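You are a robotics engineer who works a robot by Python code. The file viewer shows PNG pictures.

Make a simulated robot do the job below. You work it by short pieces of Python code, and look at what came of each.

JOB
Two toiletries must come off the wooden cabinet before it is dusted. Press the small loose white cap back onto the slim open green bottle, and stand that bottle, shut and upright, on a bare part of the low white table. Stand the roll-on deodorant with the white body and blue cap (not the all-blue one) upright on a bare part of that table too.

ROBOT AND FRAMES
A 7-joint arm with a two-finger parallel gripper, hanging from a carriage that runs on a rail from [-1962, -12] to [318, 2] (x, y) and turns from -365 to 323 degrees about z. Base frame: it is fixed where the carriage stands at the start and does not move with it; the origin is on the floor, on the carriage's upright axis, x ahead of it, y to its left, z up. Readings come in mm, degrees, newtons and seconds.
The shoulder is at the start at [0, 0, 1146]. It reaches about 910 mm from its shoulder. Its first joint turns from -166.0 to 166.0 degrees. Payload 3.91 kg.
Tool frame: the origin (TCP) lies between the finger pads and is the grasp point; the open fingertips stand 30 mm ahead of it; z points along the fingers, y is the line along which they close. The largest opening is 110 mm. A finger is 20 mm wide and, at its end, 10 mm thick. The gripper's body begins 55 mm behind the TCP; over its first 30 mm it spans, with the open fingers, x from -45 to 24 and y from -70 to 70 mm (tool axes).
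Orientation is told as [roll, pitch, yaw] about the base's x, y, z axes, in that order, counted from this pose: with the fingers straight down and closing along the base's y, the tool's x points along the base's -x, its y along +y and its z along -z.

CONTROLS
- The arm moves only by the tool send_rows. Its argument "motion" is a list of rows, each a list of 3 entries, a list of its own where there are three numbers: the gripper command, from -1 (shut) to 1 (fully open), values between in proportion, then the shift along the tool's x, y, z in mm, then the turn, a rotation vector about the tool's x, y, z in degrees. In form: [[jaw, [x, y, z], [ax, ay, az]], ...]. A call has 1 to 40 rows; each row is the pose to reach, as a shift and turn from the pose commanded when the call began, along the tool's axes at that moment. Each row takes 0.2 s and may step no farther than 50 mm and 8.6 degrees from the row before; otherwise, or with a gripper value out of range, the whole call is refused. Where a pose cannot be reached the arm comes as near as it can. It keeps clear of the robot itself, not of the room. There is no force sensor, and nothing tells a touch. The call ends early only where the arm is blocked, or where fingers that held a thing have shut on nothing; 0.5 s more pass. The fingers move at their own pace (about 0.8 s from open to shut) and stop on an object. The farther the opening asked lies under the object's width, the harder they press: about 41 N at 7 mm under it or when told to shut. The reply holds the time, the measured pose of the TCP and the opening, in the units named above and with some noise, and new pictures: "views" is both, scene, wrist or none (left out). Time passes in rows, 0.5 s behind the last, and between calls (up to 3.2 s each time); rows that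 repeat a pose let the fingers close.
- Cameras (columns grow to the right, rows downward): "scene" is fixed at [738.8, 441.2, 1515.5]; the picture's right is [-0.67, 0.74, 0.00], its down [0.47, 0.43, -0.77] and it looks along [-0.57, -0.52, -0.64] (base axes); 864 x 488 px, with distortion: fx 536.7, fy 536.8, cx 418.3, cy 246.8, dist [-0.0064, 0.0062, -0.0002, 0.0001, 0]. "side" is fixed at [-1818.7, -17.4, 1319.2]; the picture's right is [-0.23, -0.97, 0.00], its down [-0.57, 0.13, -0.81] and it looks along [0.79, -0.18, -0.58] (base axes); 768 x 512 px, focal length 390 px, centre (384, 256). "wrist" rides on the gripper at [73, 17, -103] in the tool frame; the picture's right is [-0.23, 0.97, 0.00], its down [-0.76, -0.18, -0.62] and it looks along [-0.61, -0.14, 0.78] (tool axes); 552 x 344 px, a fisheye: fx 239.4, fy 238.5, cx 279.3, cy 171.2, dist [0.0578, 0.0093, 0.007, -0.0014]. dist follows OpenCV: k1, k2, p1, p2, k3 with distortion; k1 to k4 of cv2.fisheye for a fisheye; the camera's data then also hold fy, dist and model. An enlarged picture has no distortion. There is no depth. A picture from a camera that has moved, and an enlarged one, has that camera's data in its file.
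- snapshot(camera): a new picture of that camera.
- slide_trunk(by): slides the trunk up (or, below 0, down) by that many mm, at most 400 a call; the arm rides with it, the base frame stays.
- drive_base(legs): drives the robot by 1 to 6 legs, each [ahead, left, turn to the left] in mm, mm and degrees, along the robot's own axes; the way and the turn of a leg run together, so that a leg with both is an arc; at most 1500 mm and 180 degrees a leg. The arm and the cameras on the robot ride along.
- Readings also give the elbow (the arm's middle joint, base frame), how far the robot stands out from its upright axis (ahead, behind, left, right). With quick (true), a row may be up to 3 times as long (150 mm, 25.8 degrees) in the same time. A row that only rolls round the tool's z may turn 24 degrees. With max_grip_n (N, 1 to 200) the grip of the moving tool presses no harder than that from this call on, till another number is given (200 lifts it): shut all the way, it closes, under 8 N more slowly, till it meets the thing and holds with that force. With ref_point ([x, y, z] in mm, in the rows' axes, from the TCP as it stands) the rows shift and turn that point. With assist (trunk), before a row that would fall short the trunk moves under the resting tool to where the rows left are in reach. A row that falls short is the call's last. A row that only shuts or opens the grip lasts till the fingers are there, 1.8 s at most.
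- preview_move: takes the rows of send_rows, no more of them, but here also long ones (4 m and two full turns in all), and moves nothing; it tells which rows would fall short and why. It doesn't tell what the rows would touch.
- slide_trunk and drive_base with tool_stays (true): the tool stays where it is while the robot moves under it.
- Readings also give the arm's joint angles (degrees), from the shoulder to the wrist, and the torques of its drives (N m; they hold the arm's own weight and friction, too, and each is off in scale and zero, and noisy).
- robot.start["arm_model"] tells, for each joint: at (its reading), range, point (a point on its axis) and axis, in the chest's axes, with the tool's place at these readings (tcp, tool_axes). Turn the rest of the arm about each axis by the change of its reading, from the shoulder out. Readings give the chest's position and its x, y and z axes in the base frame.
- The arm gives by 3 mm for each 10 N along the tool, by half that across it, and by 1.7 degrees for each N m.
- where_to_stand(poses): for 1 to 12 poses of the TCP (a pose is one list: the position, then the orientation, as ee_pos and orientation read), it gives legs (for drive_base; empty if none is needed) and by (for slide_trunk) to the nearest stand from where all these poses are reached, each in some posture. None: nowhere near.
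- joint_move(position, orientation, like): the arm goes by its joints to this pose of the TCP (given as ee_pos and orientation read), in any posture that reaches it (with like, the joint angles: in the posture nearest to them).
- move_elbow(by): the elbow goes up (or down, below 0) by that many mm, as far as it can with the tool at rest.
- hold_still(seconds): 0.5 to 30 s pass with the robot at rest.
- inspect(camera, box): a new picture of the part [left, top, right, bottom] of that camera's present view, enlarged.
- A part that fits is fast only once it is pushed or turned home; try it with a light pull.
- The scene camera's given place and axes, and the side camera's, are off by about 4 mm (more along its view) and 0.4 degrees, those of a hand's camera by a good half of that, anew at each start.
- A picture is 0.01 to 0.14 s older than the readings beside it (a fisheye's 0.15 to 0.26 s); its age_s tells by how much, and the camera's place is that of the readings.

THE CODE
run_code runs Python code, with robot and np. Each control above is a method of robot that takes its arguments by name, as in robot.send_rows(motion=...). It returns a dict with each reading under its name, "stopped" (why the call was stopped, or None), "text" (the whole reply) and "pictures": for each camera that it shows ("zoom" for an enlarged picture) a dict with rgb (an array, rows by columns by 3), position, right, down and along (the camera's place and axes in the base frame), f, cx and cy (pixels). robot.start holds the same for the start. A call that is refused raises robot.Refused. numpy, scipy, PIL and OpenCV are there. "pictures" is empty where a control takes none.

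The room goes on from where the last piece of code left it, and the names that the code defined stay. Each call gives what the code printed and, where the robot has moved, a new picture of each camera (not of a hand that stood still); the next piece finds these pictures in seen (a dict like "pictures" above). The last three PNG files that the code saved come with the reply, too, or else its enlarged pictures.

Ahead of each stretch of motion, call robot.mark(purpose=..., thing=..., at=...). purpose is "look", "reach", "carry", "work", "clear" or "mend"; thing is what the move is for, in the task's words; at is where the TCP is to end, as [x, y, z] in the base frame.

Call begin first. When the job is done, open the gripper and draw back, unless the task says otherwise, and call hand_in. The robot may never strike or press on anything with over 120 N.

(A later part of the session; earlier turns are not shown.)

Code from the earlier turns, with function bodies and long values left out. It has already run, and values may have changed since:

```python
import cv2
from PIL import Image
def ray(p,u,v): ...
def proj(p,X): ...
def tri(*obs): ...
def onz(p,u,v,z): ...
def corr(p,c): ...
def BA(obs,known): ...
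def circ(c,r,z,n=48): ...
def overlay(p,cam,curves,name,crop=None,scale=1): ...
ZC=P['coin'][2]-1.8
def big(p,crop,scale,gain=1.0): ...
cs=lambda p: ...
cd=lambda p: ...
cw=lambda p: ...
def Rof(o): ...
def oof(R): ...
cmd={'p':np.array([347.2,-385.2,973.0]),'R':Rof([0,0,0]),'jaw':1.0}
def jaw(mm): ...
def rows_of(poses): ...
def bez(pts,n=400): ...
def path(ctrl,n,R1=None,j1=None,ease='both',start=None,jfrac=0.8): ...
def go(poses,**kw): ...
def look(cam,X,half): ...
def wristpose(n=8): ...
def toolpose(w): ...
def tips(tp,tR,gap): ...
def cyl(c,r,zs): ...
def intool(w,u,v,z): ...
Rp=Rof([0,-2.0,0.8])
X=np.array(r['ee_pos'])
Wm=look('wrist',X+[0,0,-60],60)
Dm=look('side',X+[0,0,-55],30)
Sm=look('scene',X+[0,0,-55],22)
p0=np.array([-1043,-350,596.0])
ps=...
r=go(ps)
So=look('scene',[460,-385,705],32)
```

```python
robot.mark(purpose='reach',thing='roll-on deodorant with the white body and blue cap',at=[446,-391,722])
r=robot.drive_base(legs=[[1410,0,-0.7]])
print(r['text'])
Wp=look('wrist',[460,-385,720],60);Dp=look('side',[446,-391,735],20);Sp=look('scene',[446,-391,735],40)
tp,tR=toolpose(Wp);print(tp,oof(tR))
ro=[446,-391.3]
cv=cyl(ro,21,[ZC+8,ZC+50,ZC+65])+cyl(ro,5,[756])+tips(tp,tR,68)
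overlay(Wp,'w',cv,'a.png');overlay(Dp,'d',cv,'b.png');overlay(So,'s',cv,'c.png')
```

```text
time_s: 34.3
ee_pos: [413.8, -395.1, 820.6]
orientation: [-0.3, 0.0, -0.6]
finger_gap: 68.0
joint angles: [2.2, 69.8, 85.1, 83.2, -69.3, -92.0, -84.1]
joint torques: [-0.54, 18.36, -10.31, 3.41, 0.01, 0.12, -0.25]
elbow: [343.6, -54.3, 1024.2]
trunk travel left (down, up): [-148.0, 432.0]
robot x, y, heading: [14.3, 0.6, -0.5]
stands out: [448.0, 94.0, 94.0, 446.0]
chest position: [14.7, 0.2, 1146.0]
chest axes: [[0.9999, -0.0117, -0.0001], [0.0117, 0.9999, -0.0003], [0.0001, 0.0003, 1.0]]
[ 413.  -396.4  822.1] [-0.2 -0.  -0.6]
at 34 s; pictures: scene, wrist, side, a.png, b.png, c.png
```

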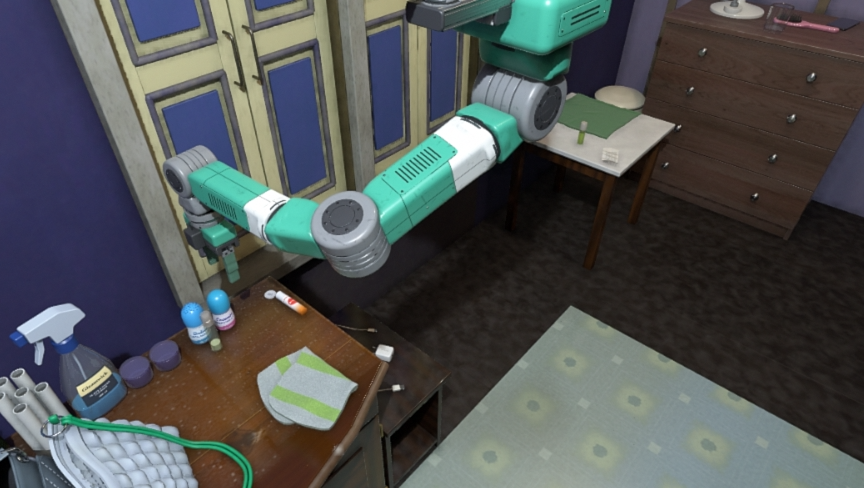

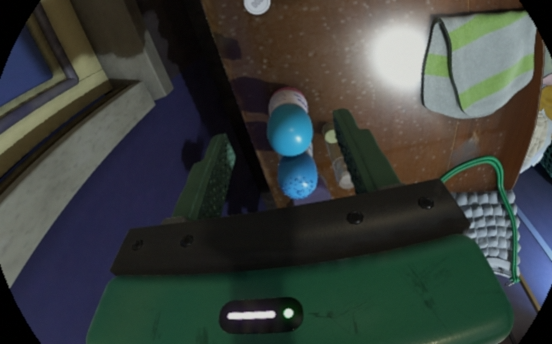

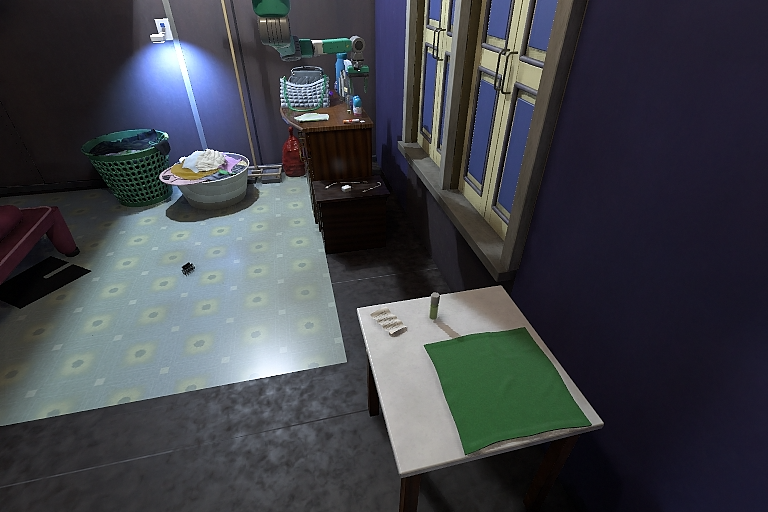

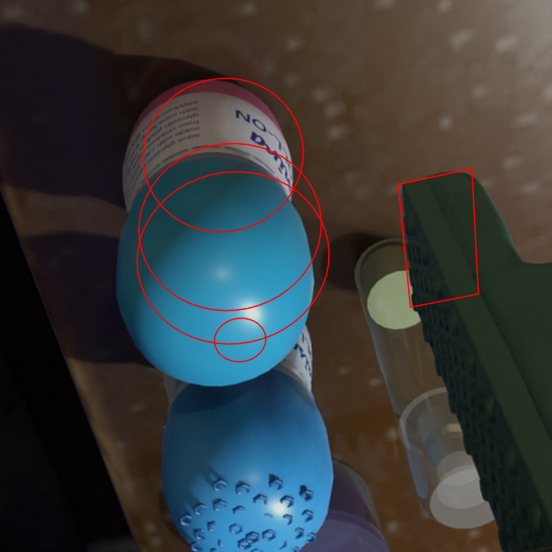

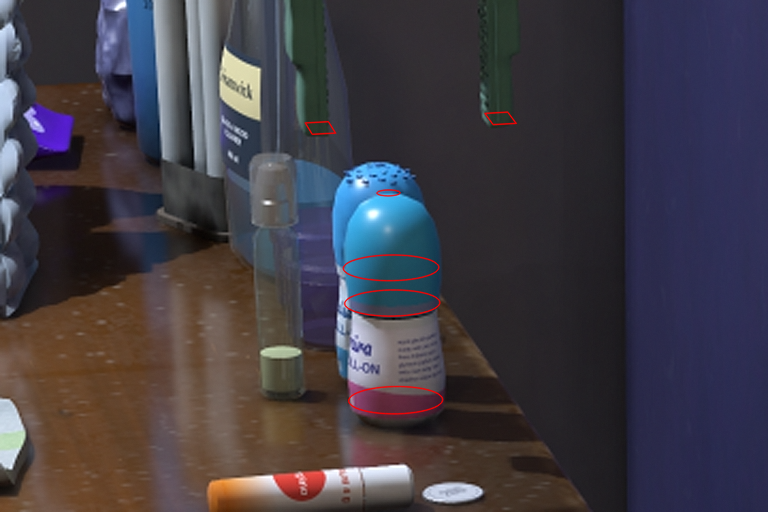

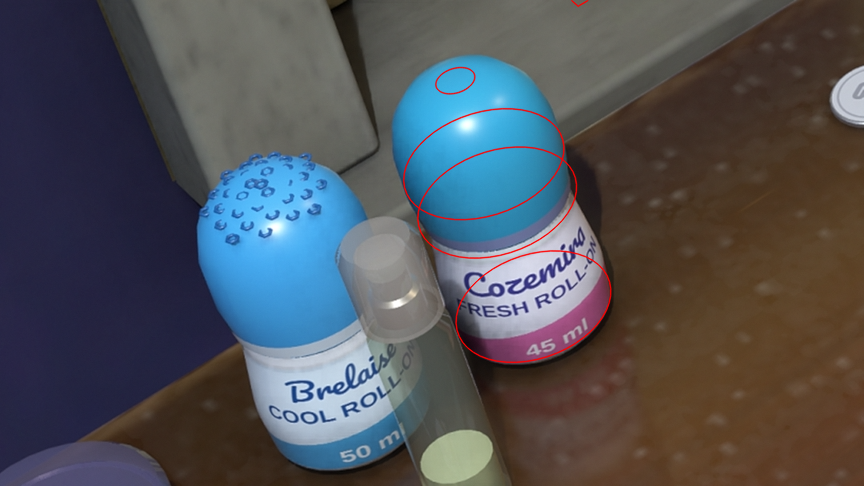

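```python
cmd['p']=np.array([413.6,-396.3,820.3]);cmd['R']=Rof([0,0,-0.55])
Rg=cmd['R']
ps=path([[445.5,-396,805],[445.5,-396,770],[445.5,-396,721]],7)
ps.append((-1,ps[-1][1],Rg))
print(robot.preview_move(motion=rows_of(ps))['text'])
r=go(ps,max_grip_n=25)
Wq=look('wrist',[446,-391,720],70);Dq=look('side',[446,-391,725],20);Sq=look('scene',[446,-391,715],40)
print(toolpose(Wq)[0],oof(toolpose(Wq)[1]))
```

```text
every row is in reach
time_s: 37.4
ee_pos: [445.0, -394.2, 720.9]
orientation: [-0.2, 0.1, -0.6]
finger_gap: 39.1
joint angles: [6.1, 63.7, 88.0, 67.4, -64.8, -81.7, -74.8]
joint torques: [0.01, 18.71, -9.22, 3.41, 0.07, 0.12, -0.17]
elbow: [325.5, -73.8, 989.3]
joints allow a turn about the tool's z of: [250.0, -100.0]
trunk travel left (down, up): [-148.0, 432.0]
robot x, y, heading: [14.5, 0.7, -0.5]
stands out: [482.0, 94.0, 94.0, 446.0]
chest position: [14.9, 0.7, 1146.5]
chest axes: [[0.9999, -0.0116, 0.0], [0.0116, 0.9999, 0.0], [0.0, 0.0, 1.0]]
cmd [ 445.5 -396.   721. ] [ 0.   0.  -0.6]
[ 444.6 -393.9  721.2] [-0.2 -0.  -0.7]
at 37 s; pictures: scene, wrist, side, 139_zoom.png, 141_zoom.png, 143_zoom.png
```

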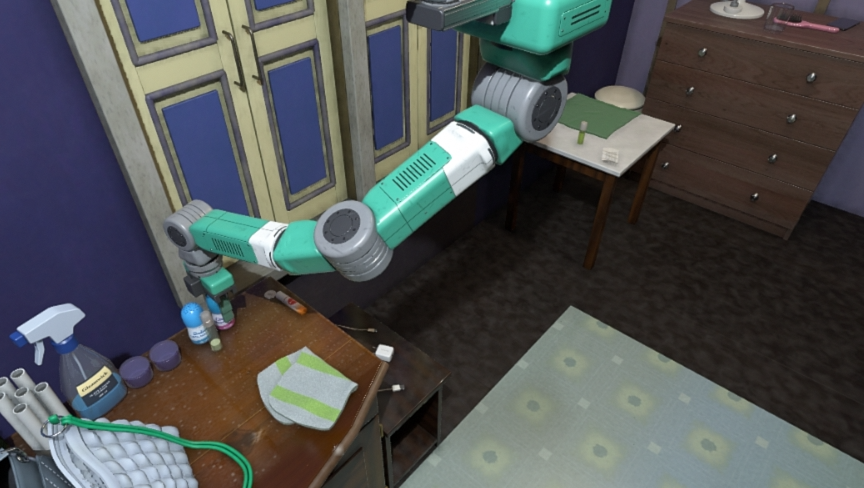

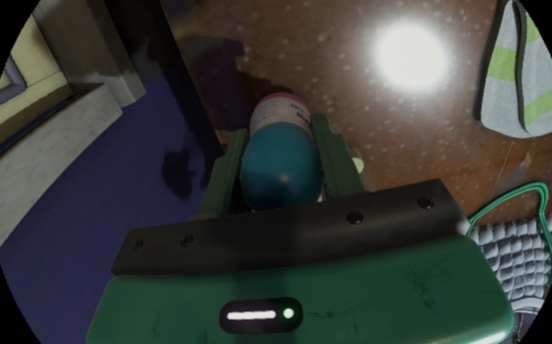

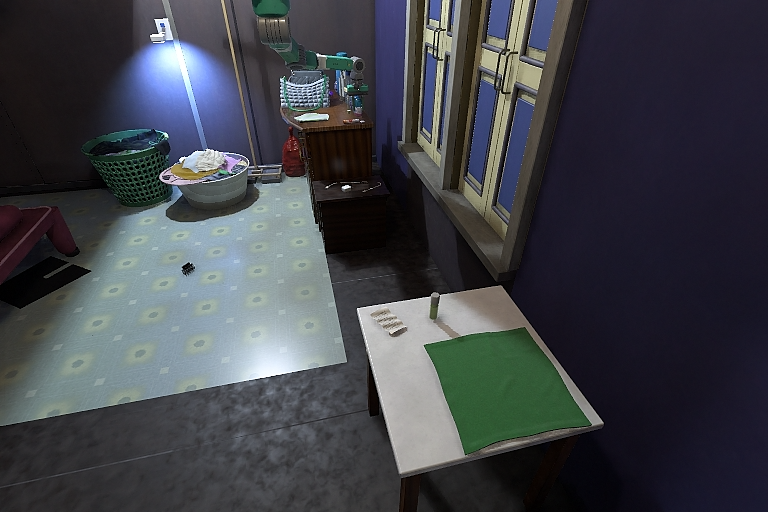

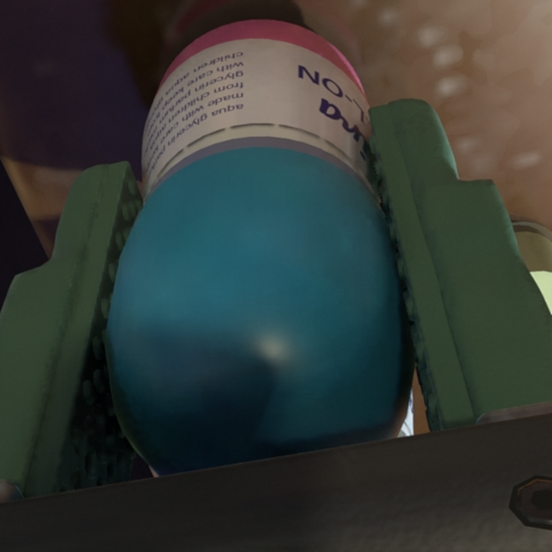

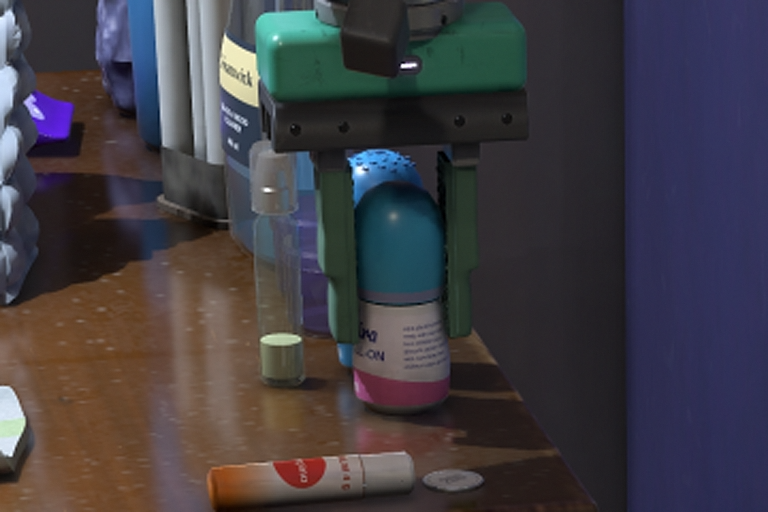

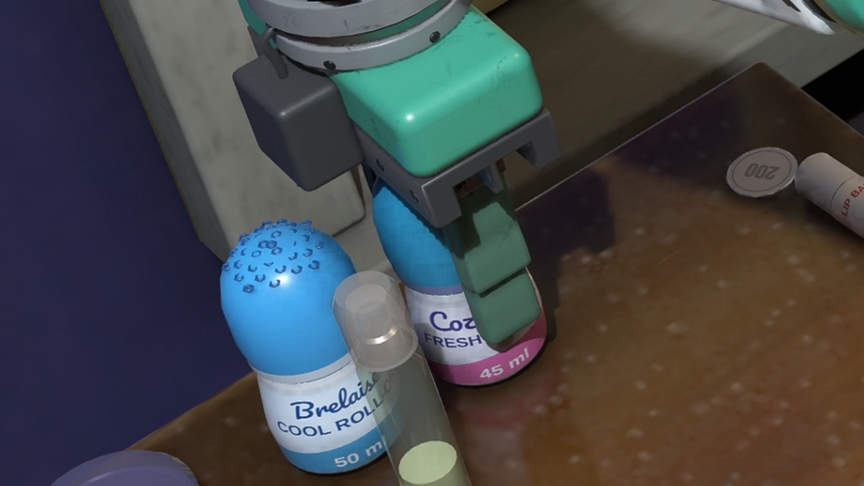

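```python
robot.mark(purpose='carry',thing='roll-on deodorant with the white body and blue cap',at=[-1041,-470,561])
r=go(path([[443,-396,775],[410,-396,790]],6))
Wr=look('wrist',[410,-391,790],70);Dr=look('side',[420,-391,745],20);Sr=look('scene',[440,-391,735],40)
```

```text
time_s: 39.2
ee_pos: [411.2, -394.4, 790.8]
orientation: [-0.2, 0.0, -0.6]
finger_gap: 27.5
joint angles: [2.4, 67.2, 86.5, 81.8, -66.9, -89.8, -83.5]
joint torques: [0.2, 18.25, -10.58, 3.24, 0.09, 0.19, -0.11]
elbow: [341.4, -55.9, 1010.6]
joints allow a turn about the tool's z of: [260.0, -110.0]
trunk travel left (down, up): [-148.0, 432.0]
robot x, y, heading: [14.5, 0.7, -0.5]
stands out: [446.0, 94.0, 94.0, 446.0]
chest position: [14.9, 0.6, 1145.5]
chest axes: [[0.9999, -0.0116, 0.0], [0.0116, 0.9999, 0.0], [0.0, 0.0, 1.0]]
stopped in row 6: the held thing left the tool; the commanded pose is now the measured one
STOPPED stopped in row 6: the held thing left the tool; the commanded pose is now the measured one
cmd [ 445.5 -396.   721. ] [ 0.   0.  -0.6]
at 40 s; pictures: scene, wrist, side, 147_zoom.png, 149_zoom.png, 151_zoom.png
```

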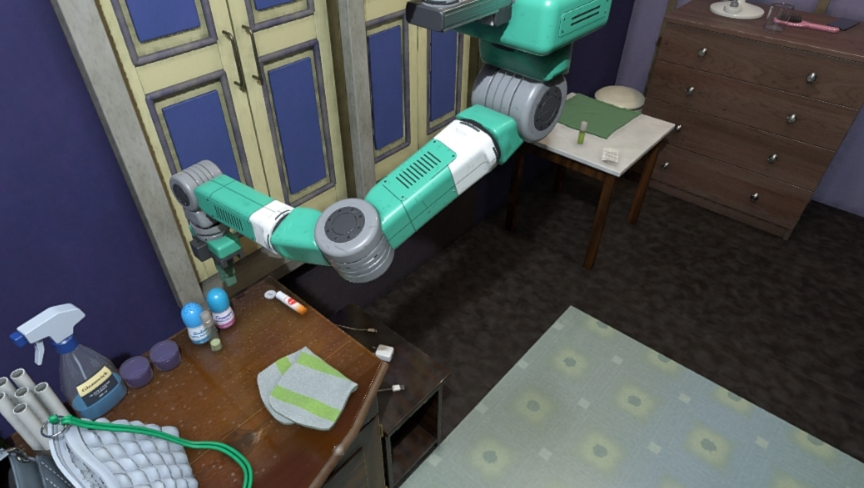

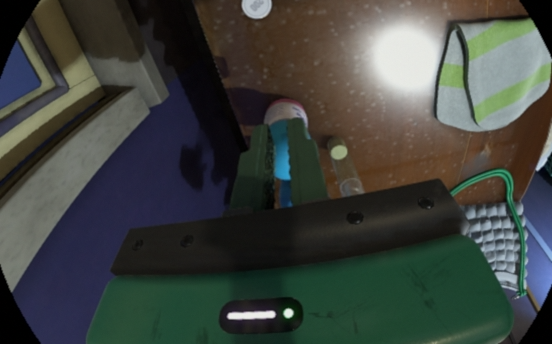

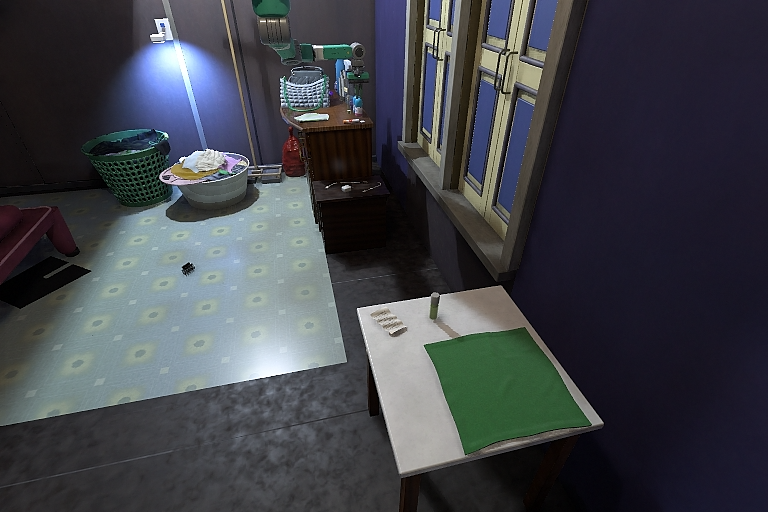

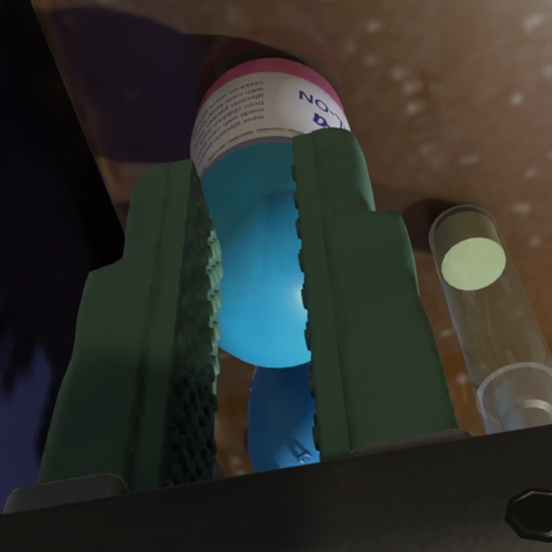

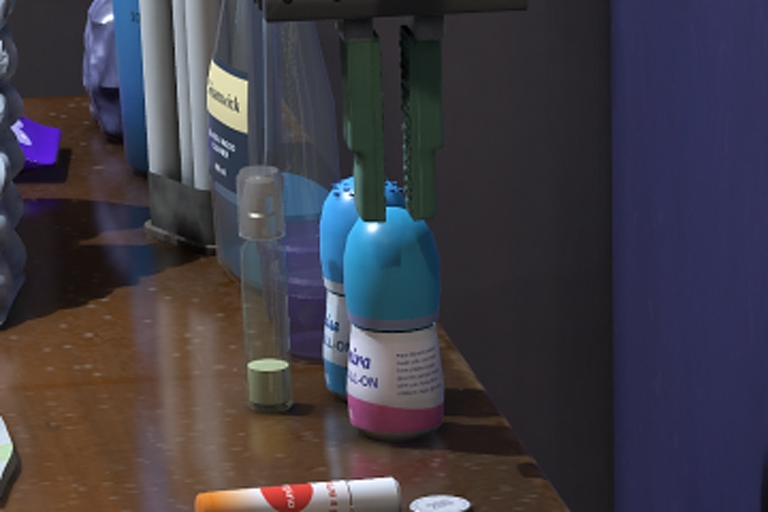

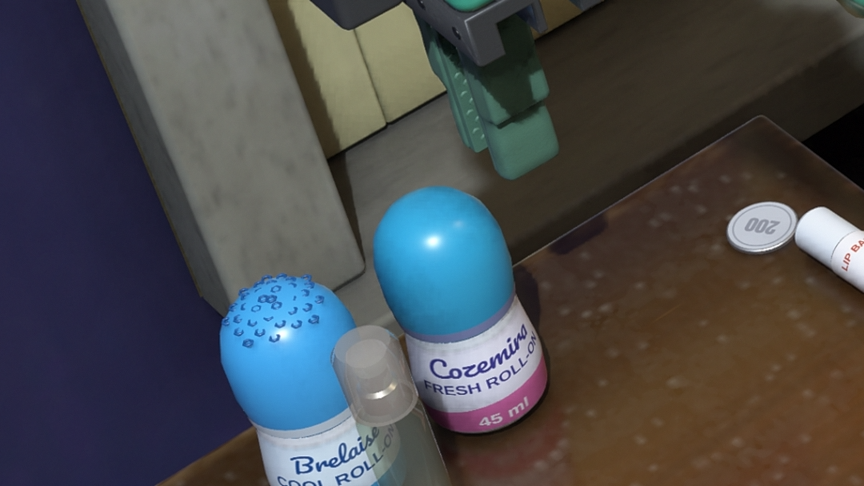

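```python
Ws=look('wrist',[445,-391,720],70);Ds=look('side',[446,-391,735],20);Ss=look('scene',[460,-385,735],36)
tp,tR=toolpose(Ws);print(tp,oof(tR))
ro=[444.5,-394.5]
cv=cyl(ro,21,[ZC+8,ZC+68])+cyl(ro,19.5,[ZC+47])+cyl(ro,5,[755])+tips(tp+[0,3,0],tR,11)
overlay(Ws,'w',[c-[0,3,0] for c in cv],'a.png');overlay(Ds,'d',cv,'b.png',[230,60,560,460],2);overlay(Ss,'s',cv,'c.png',[250,0,700,486],1.8)
```

```text
[ 410.4 -395.1  791. ] [-0.1 -0.  -0.7]
at 40 s; pictures: a.png, b.png, c.png
```

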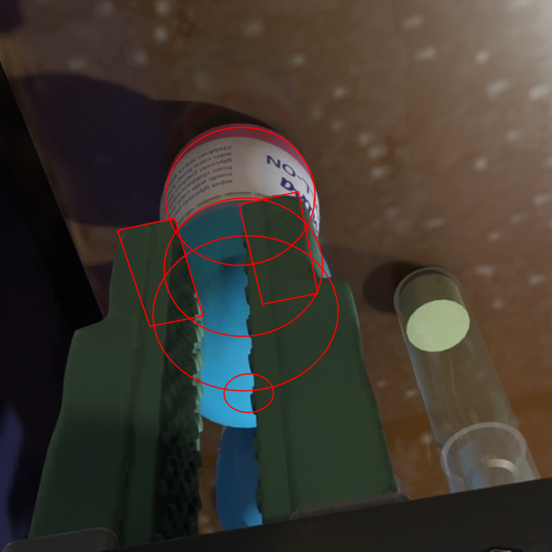

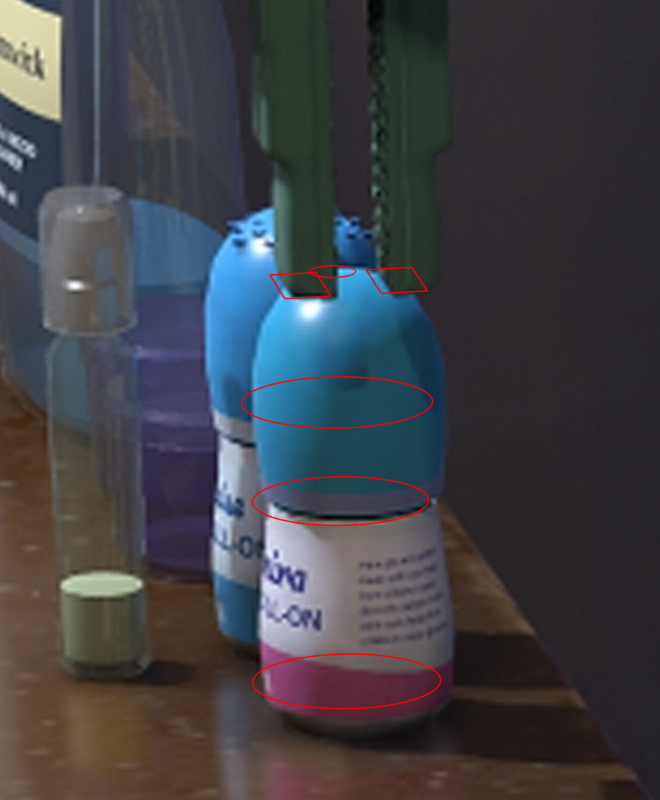

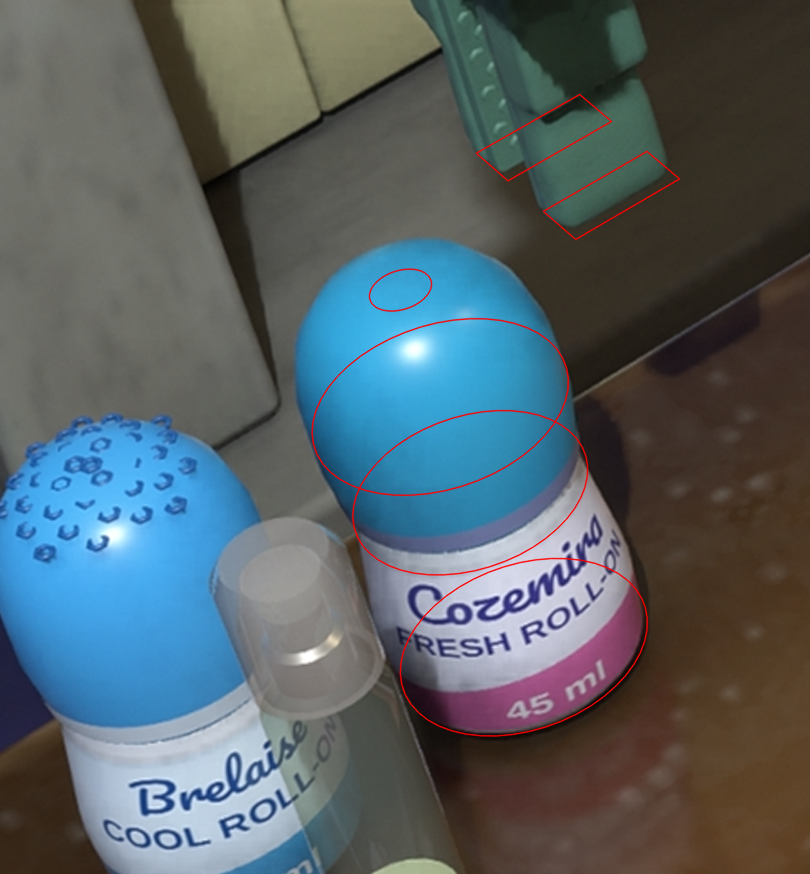

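```python
robot.mark(purpose='mend',thing='roll-on deodorant with the white body and blue cap',at=[444.2,-398,715])
cmd['p']=np.array([410.4,-395.1,791.0]);cmd['R']=Rof([-0.15,0,-0.65]);cmd['jaw']=jaw(66)
Rg=Rof([0,0,-0.65])
r=go(path([[430,-397,797],[444.2,-398,793]],3,R1=Rg),max_grip_n=200)
Ws=look('wrist',[445,-391,730],70);Ds=look('side',[446,-391,735],20);Ss=look('scene',[460,-385,735],36)
tp,tR=toolpose(Ws);print(tp,oof(tR))
ro=tp[:2]
cv=cyl(ro,21,[ZC+8,ZC+68])+cyl(ro,19,[ZC+47])+cyl(ro,5,[755])+tips(tp,tR,66)
overlay(Ws,'w',cv,'a.png');overlay(Ds,'d',cv,'b.png',[230,60,560,460],2);overlay(Ss,'s',cv,'c.png',[250,0,700,486],1.8)
```

```text
time_s: 41.0
ee_pos: [444.4, -396.4, 792.1]
orientation: [-0.1, 0.0, -0.6]
finger_gap: 66.1
joint angles: [4.4, 68.2, 84.5, 74.3, -67.6, -89.0, -77.8]
joint torques: [-0.55, 18.85, -9.54, 3.71, 0.14, 0.29, -0.17]
elbow: [341.8, -65.8, 1015.3]
joints allow a turn about the tool's z of: [250.0, -100.0]
trunk travel left (down, up): [-148.0, 432.0]
robot x, y, heading: [14.5, 0.7, -0.5]
stands out: [480.0, 94.0, 94.0, 448.0]
chest position: [14.9, 0.7, 1145.5]
chest axes: [[0.9999, -0.0116, 0.0], [0.0116, 0.9999, 0.0001], [0.0, -0.0001, 1.0]]
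cmd [ 444.2 -398.   793. ] [ 0.   0.  -0.6]
[ 444.3 -396.7  792.3] [-0.1  0.  -0.7]
at 41 s; pictures: scene, wrist, side, a.png, b.png, c.png
```

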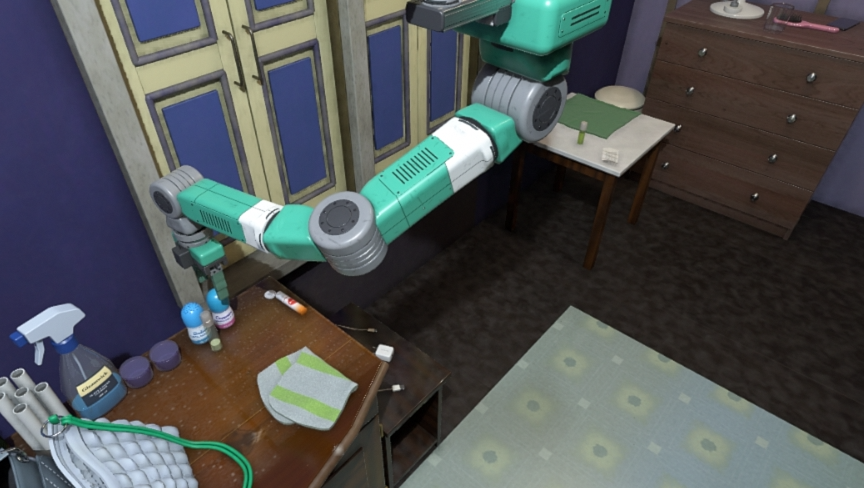

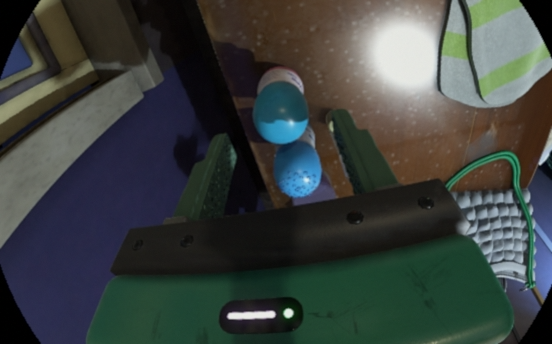

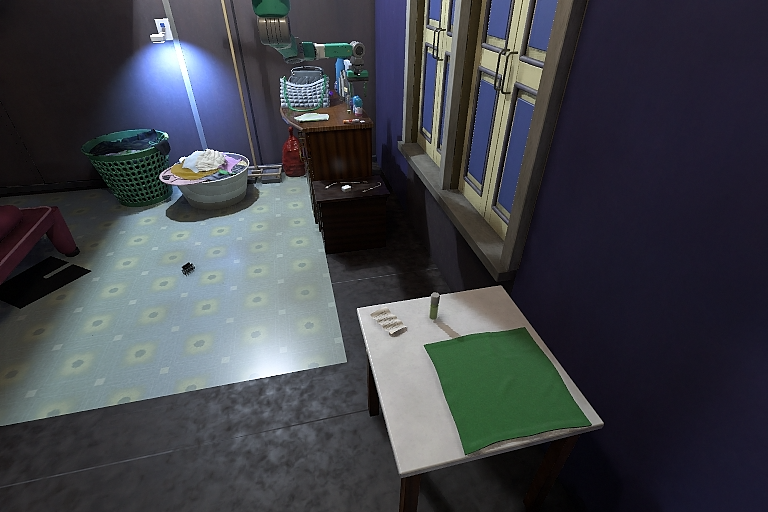

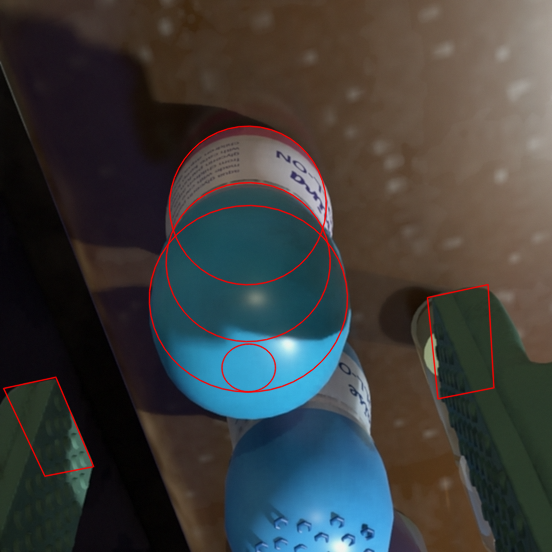

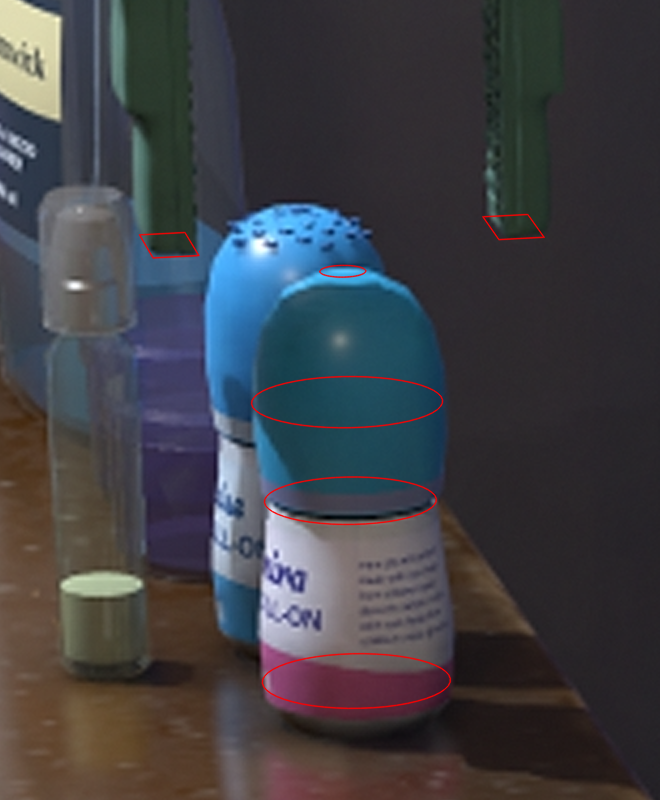

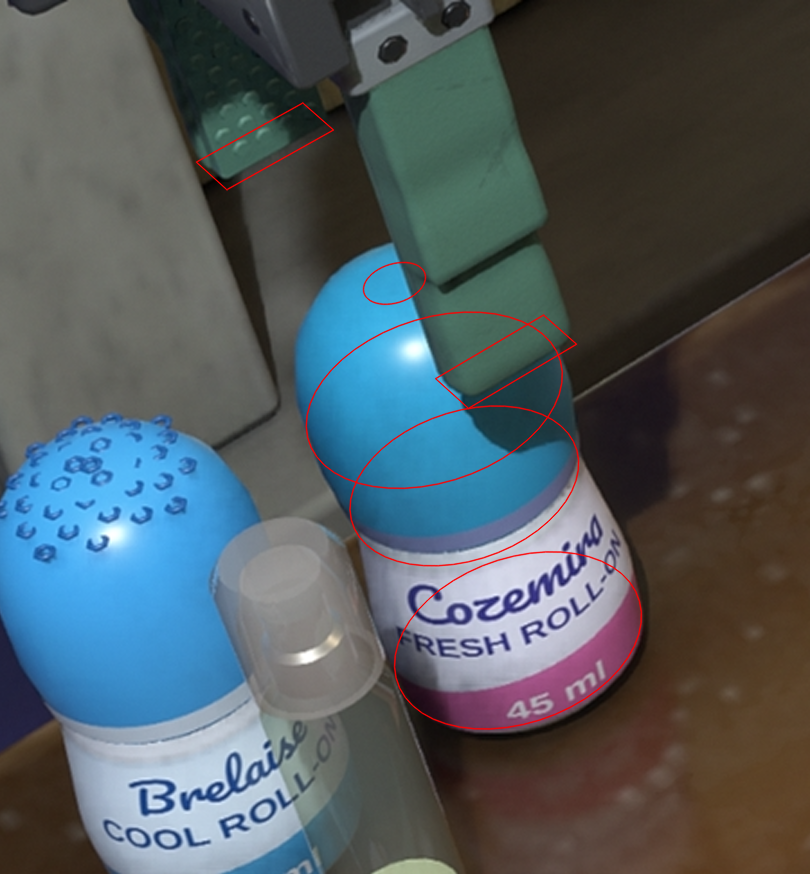

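```python
ps=path([[444.2,-398,713.5]],6)
ps.append((-1,ps[-1][1],Rg))
r=go(ps)
Wt=look('wrist',[444,-396,712],70);Dt=look('side',[446,-391,725],20);St=look('scene',[446,-391,715],40)
print(toolpose(Wt)[0],oof(toolpose(Wt)[1]))
```

```text
time_s: 43.5
ee_pos: [443.2, -396.5, 713.5]
orientation: [-0.1, 0.0, -0.6]
finger_gap: 40.4
joint angles: [7.1, 63.0, 87.5, 66.0, -64.1, -81.3, -74.4]
joint torques: [-0.46, 19.37, -8.84, 3.55, 0.04, 0.11, -0.23]
elbow: [325.7, -79.4, 988.9]
joints allow a turn about the tool's z of: [250.0, -100.0]
trunk travel left (down, up): [-148.0, 432.0]
robot x, y, heading: [14.5, 0.7, -0.5]
stands out: [481.0, 94.0, 94.0, 449.0]
chest position: [14.9, 0.6, 1146.0]
chest axes: [[0.9999, -0.0116, 0.0], [0.0116, 0.9999, 0.0], [0.0, 0.0, 1.0]]
cmd [ 444.2 -398.   713.5] [ 0.   0.  -0.7]
[ 443.5 -397.7  713. ] [-0.  -0.1 -0.7]
at 44 s; pictures: scene, wrist, side, 169_zoom.png, 171_zoom.png, 173_zoom.png
```

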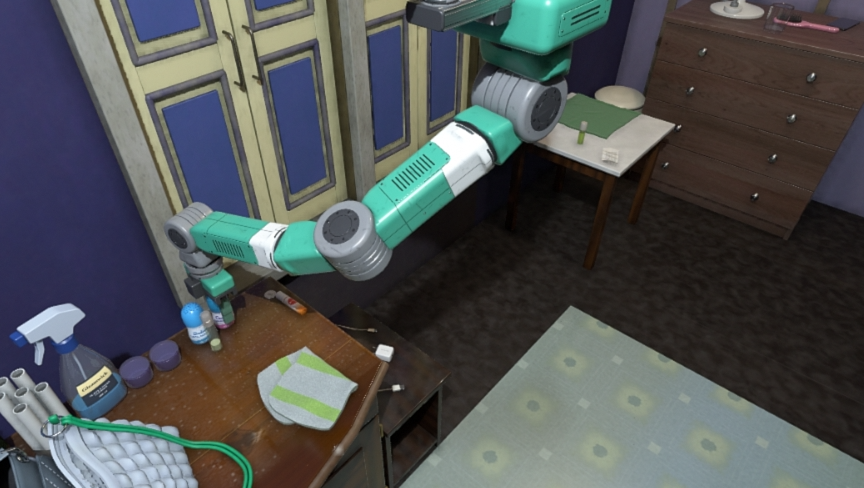

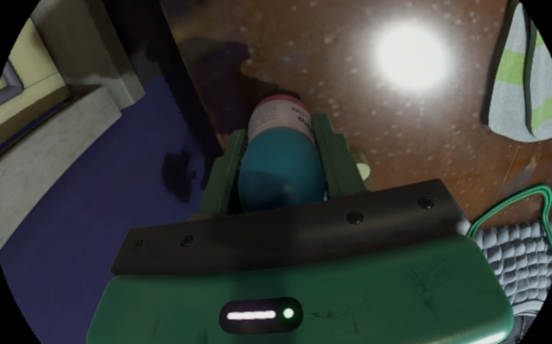

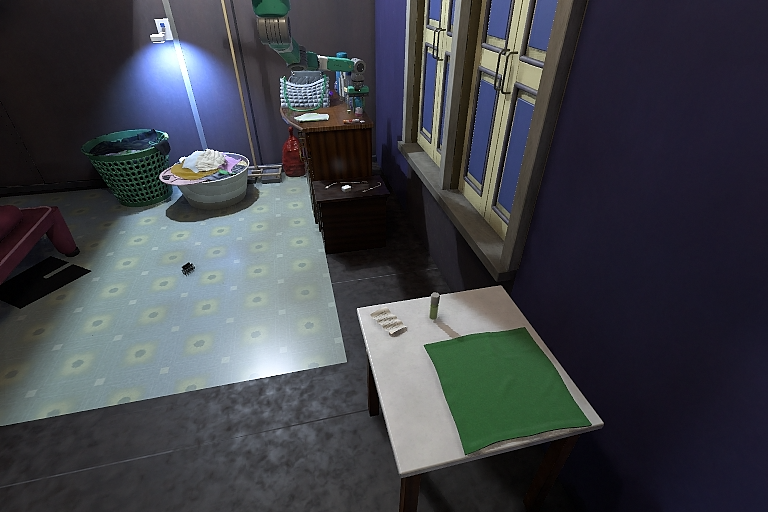

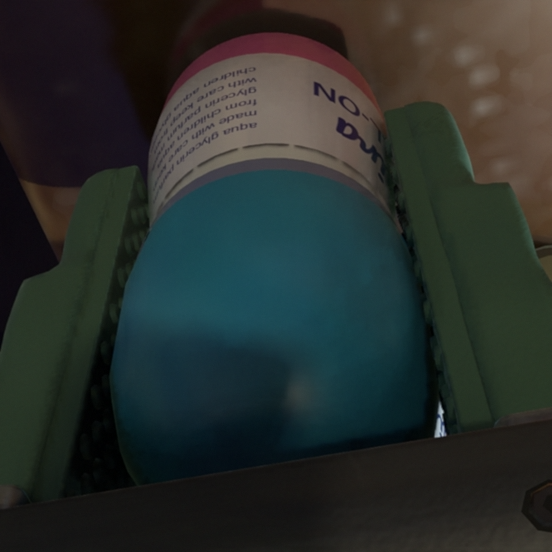

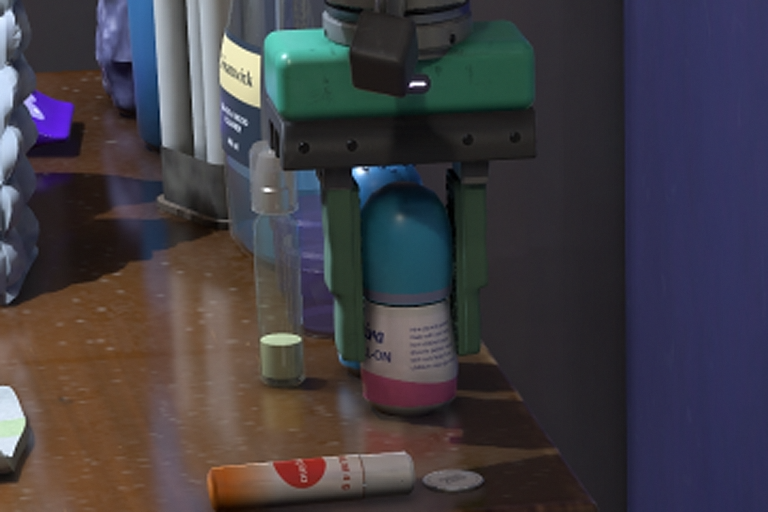

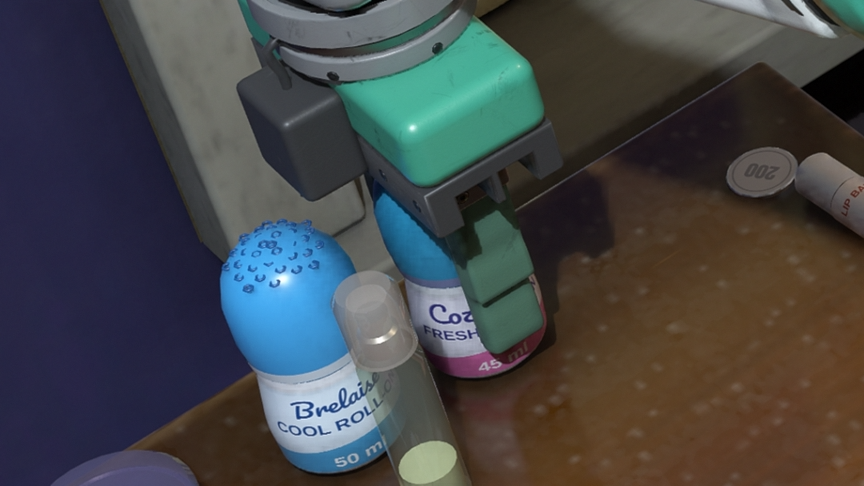

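```python
robot.mark(purpose='carry',thing='roll-on deodorant with the white body and blue cap',at=[-1041,-470,553])
r=go([(-1,[444.2-dx,-398,z],Rg) for dx,z in ((0,716),(0.3,720),(0.6,723.5))])
Wu=look('wrist',[444,-396,722],70);Du=look('side',[446,-391,725],20);Su=look('scene',[446,-391,715],40)
print(toolpose(Wu)[0],oof(toolpose(Wu)[1]))
def inhand(a,b):
    def norm(w):
        s=600/w['f'];M=np.array([[s,0,280-s*w['cx']],[0,s,300-s*w['cy']]])
        return cv2.warpAffine(w['rgb'],M,(560,480))
    A,B=norm(a),norm(b)
    g=lambda x:cv2.cvtColor(x,cv2.COLOR_RGB2GRAY).astype(np.float32)
    T=g(A)[125:195,235:335];m=cv2.matchTemplate(g(B),T,cv2.TM_CCOEFF_NORMED)
    _,mx,_,loc=cv2.minMaxLoc(m);print('in-hand shift px',loc[0]-235,loc[1]-125,round(mx,2))
    return np.hstack([A,B])
Image.fromarray(inhand(Wt,Wu)).save('a.png')
Image.fromarray(np.hstack([big(p,[230,100,560,460],2,1.4) for p in (Dt,Du)])).save('b.png')
```

```text
time_s: 44.5
ee_pos: [443.6, -398.4, 724.5]
orientation: [-0.1, 0.0, -0.6]
finger_gap: 40.4
joint angles: [6.5, 63.5, 87.0, 67.4, -64.3, -82.5, -74.9]
joint torques: [0.06, 19.97, -9.25, 3.49, -0.01, 0.14, -0.15]
elbow: [324.0, -77.9, 987.4]
joints allow a turn about the tool's z of: [250.0, -100.0]
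trunk travel left (down, up): [-148.0, 432.0]
robot x, y, heading: [14.5, 0.7, -0.5]
stands out: [481.0, 94.0, 94.0, 449.0]
chest position: [14.9, 0.7, 1146.0]
chest axes: [[0.9999, -0.0116, 0.0], [0.0116, 0.9999, 0.0], [0.0, 0.0, 1.0]]
cmd [ 443.6 -398.   723.5] [ 0.   0.  -0.7]
[ 444.8 -397.2  724.3] [-0.1 -0.  -0.6]
in-hand shift px 0 0 0.98
at 44 s; pictures: scene, wrist, side, a.png, b.png
```

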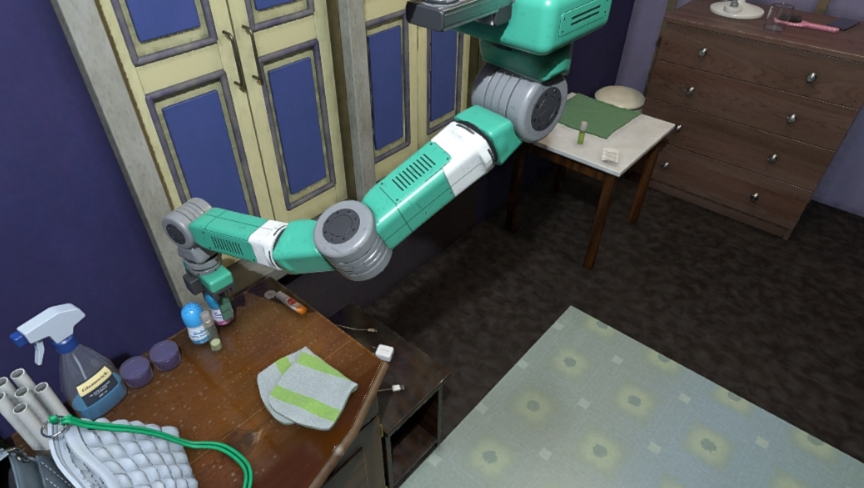

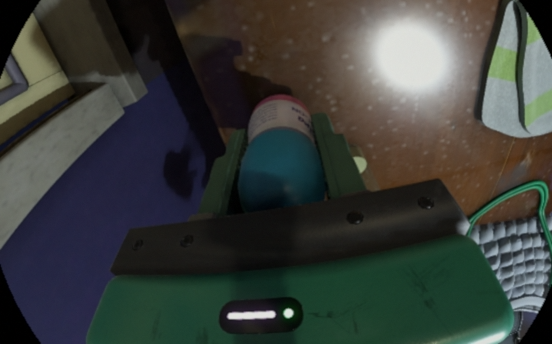

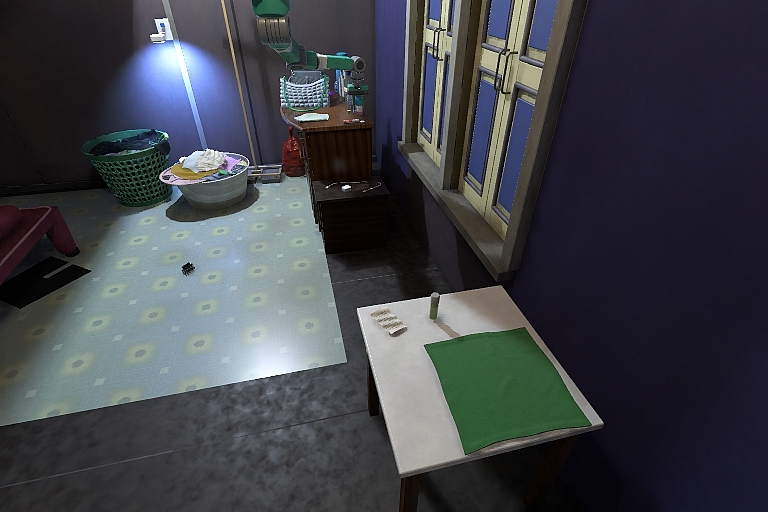

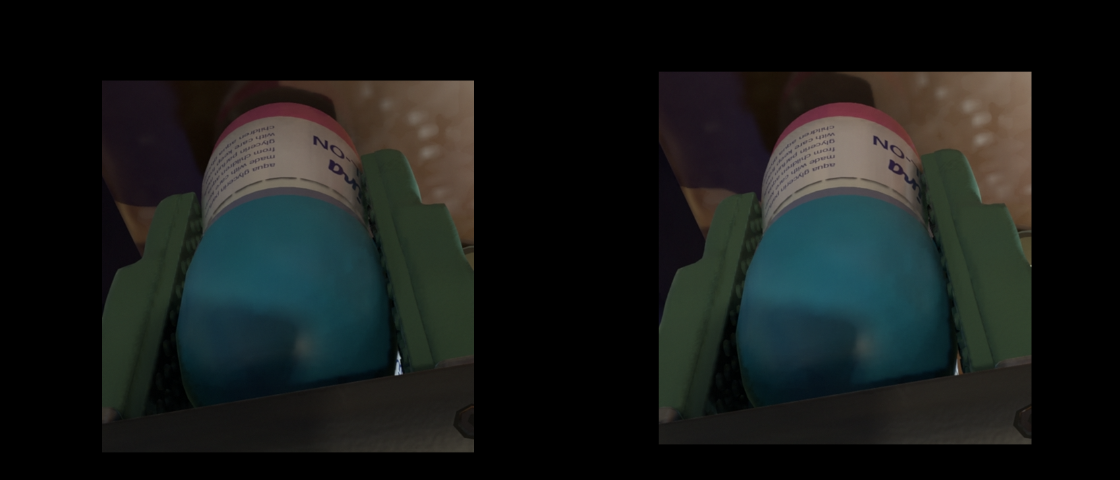

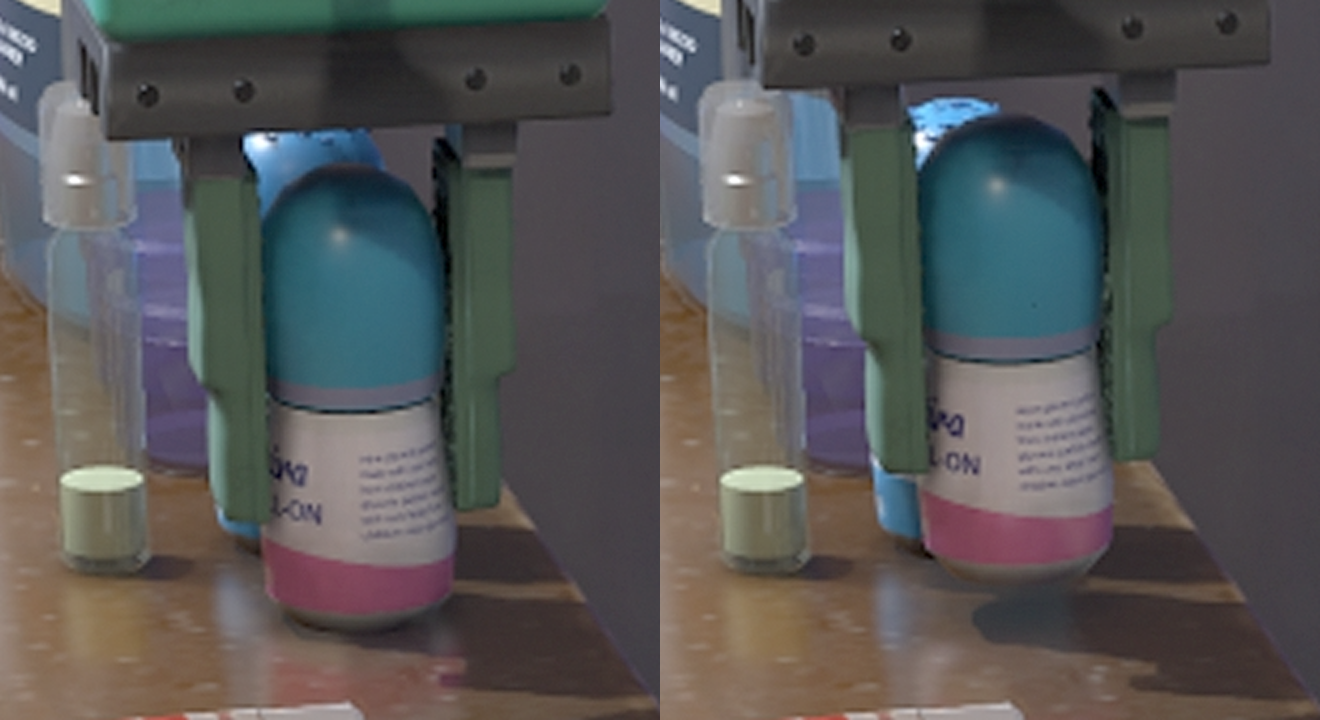

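```python
r=go(path([[442,-398,755],[425,-398,765]],5))
Wv=look('wrist',np.array(r['ee_pos']),70)
def shift(a,b):
    def norm(w):
        s=600/w['f'];M=np.array([[s,0,280-s*w['cx']],[0,s,300-s*w['cy']]])
        return cv2.cvtColor(cv2.warpAffine(w['rgb'],M,(560,480)),cv2.COLOR_RGB2GRAY).astype(np.float32)
    m=cv2.matchTemplate(norm(b),norm(a)[125:195,235:335],cv2.TM_CCOEFF_NORMED)
    _,mx,_,loc=cv2.minMaxLoc(m);return loc[0]-235,loc[1]-125,mx
s=shift(Wt,Wv);print(s)
if r['stopped'] is None and abs(s[0])<=1 and abs(s[1])<=1 and r['finger_gap']>39.8:
    r=robot.drive_base(legs=[[-1290,-19,0]])
    print(r['text'])
    Wv=look('wrist',np.array(r['ee_pos']),70)
    print(shift(Wt,Wv),toolpose(Wv)[0],oof(toolpose(Wv)[1]))
Image.fromarray(inhand(Wt,Wv)).save('a.png')
```

```text
time_s: 45.8
ee_pos: [426.3, -398.3, 765.7]
orientation: [-0.1, -0.1, -0.6]
finger_gap: 40.4
joint angles: [4.2, 66.0, 86.7, 75.8, -65.9, -87.1, -79.9]
joint torques: [0.15, 18.98, -10.34, 3.15, -0.05, 0.1, -0.13]
elbow: [335.2, -65.4, 1003.6]
joints allow a turn about the tool's z of: [250.0, -120.0]
trunk travel left (down, up): [-148.0, 432.0]
robot x, y, heading: [14.5, 0.7, -0.5]
stands out: [461.0, 94.0, 94.0, 449.0]
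chest position: [14.6, 0.6, 1144.8]
chest axes: [[0.9999, -0.0116, -0.0001], [0.0116, 0.9999, 0.0], [0.0001, 0.0, 1.0]]
cmd [ 425. -398.  765.] [ 0.   0.  -0.7]
(0, 0, 0.9400554895401001)
time_s: 52.5
ee_pos: [-876.8, -401.3, 765.7]
orientation: [-0.1, -0.1, -0.1]
finger_gap: 40.4
joint angles: [4.2, 66.0, 86.7, 75.8, -65.9, -87.1, -79.9]
joint torques: [-0.08, 18.83, -10.27, 3.37, -0.05, 0.16, -0.16]
elbow: [-972.2, -68.6, 1004.0]
trunk travel left (down, up): [-148.0, 432.0]
robot x, y, heading: [-1295.2, -7.3, 0.2]
stands out: [461.0, 94.0, 94.0, 449.0]
chest position: [-1292.9, -7.2, 1144.7]
chest axes: [[1.0, -0.0014, 0.0001], [0.0014, 1.0, 0.0], [-0.0001, 0.0, 1.0]]
(0, 0, 0.7115331888198853) [-878.  -400.7  765.3] [-0.1  0.1 -0. ]
in-hand shift px 0 0 0.71
at 52 s; pictures: scene, wrist, side, a.png
```

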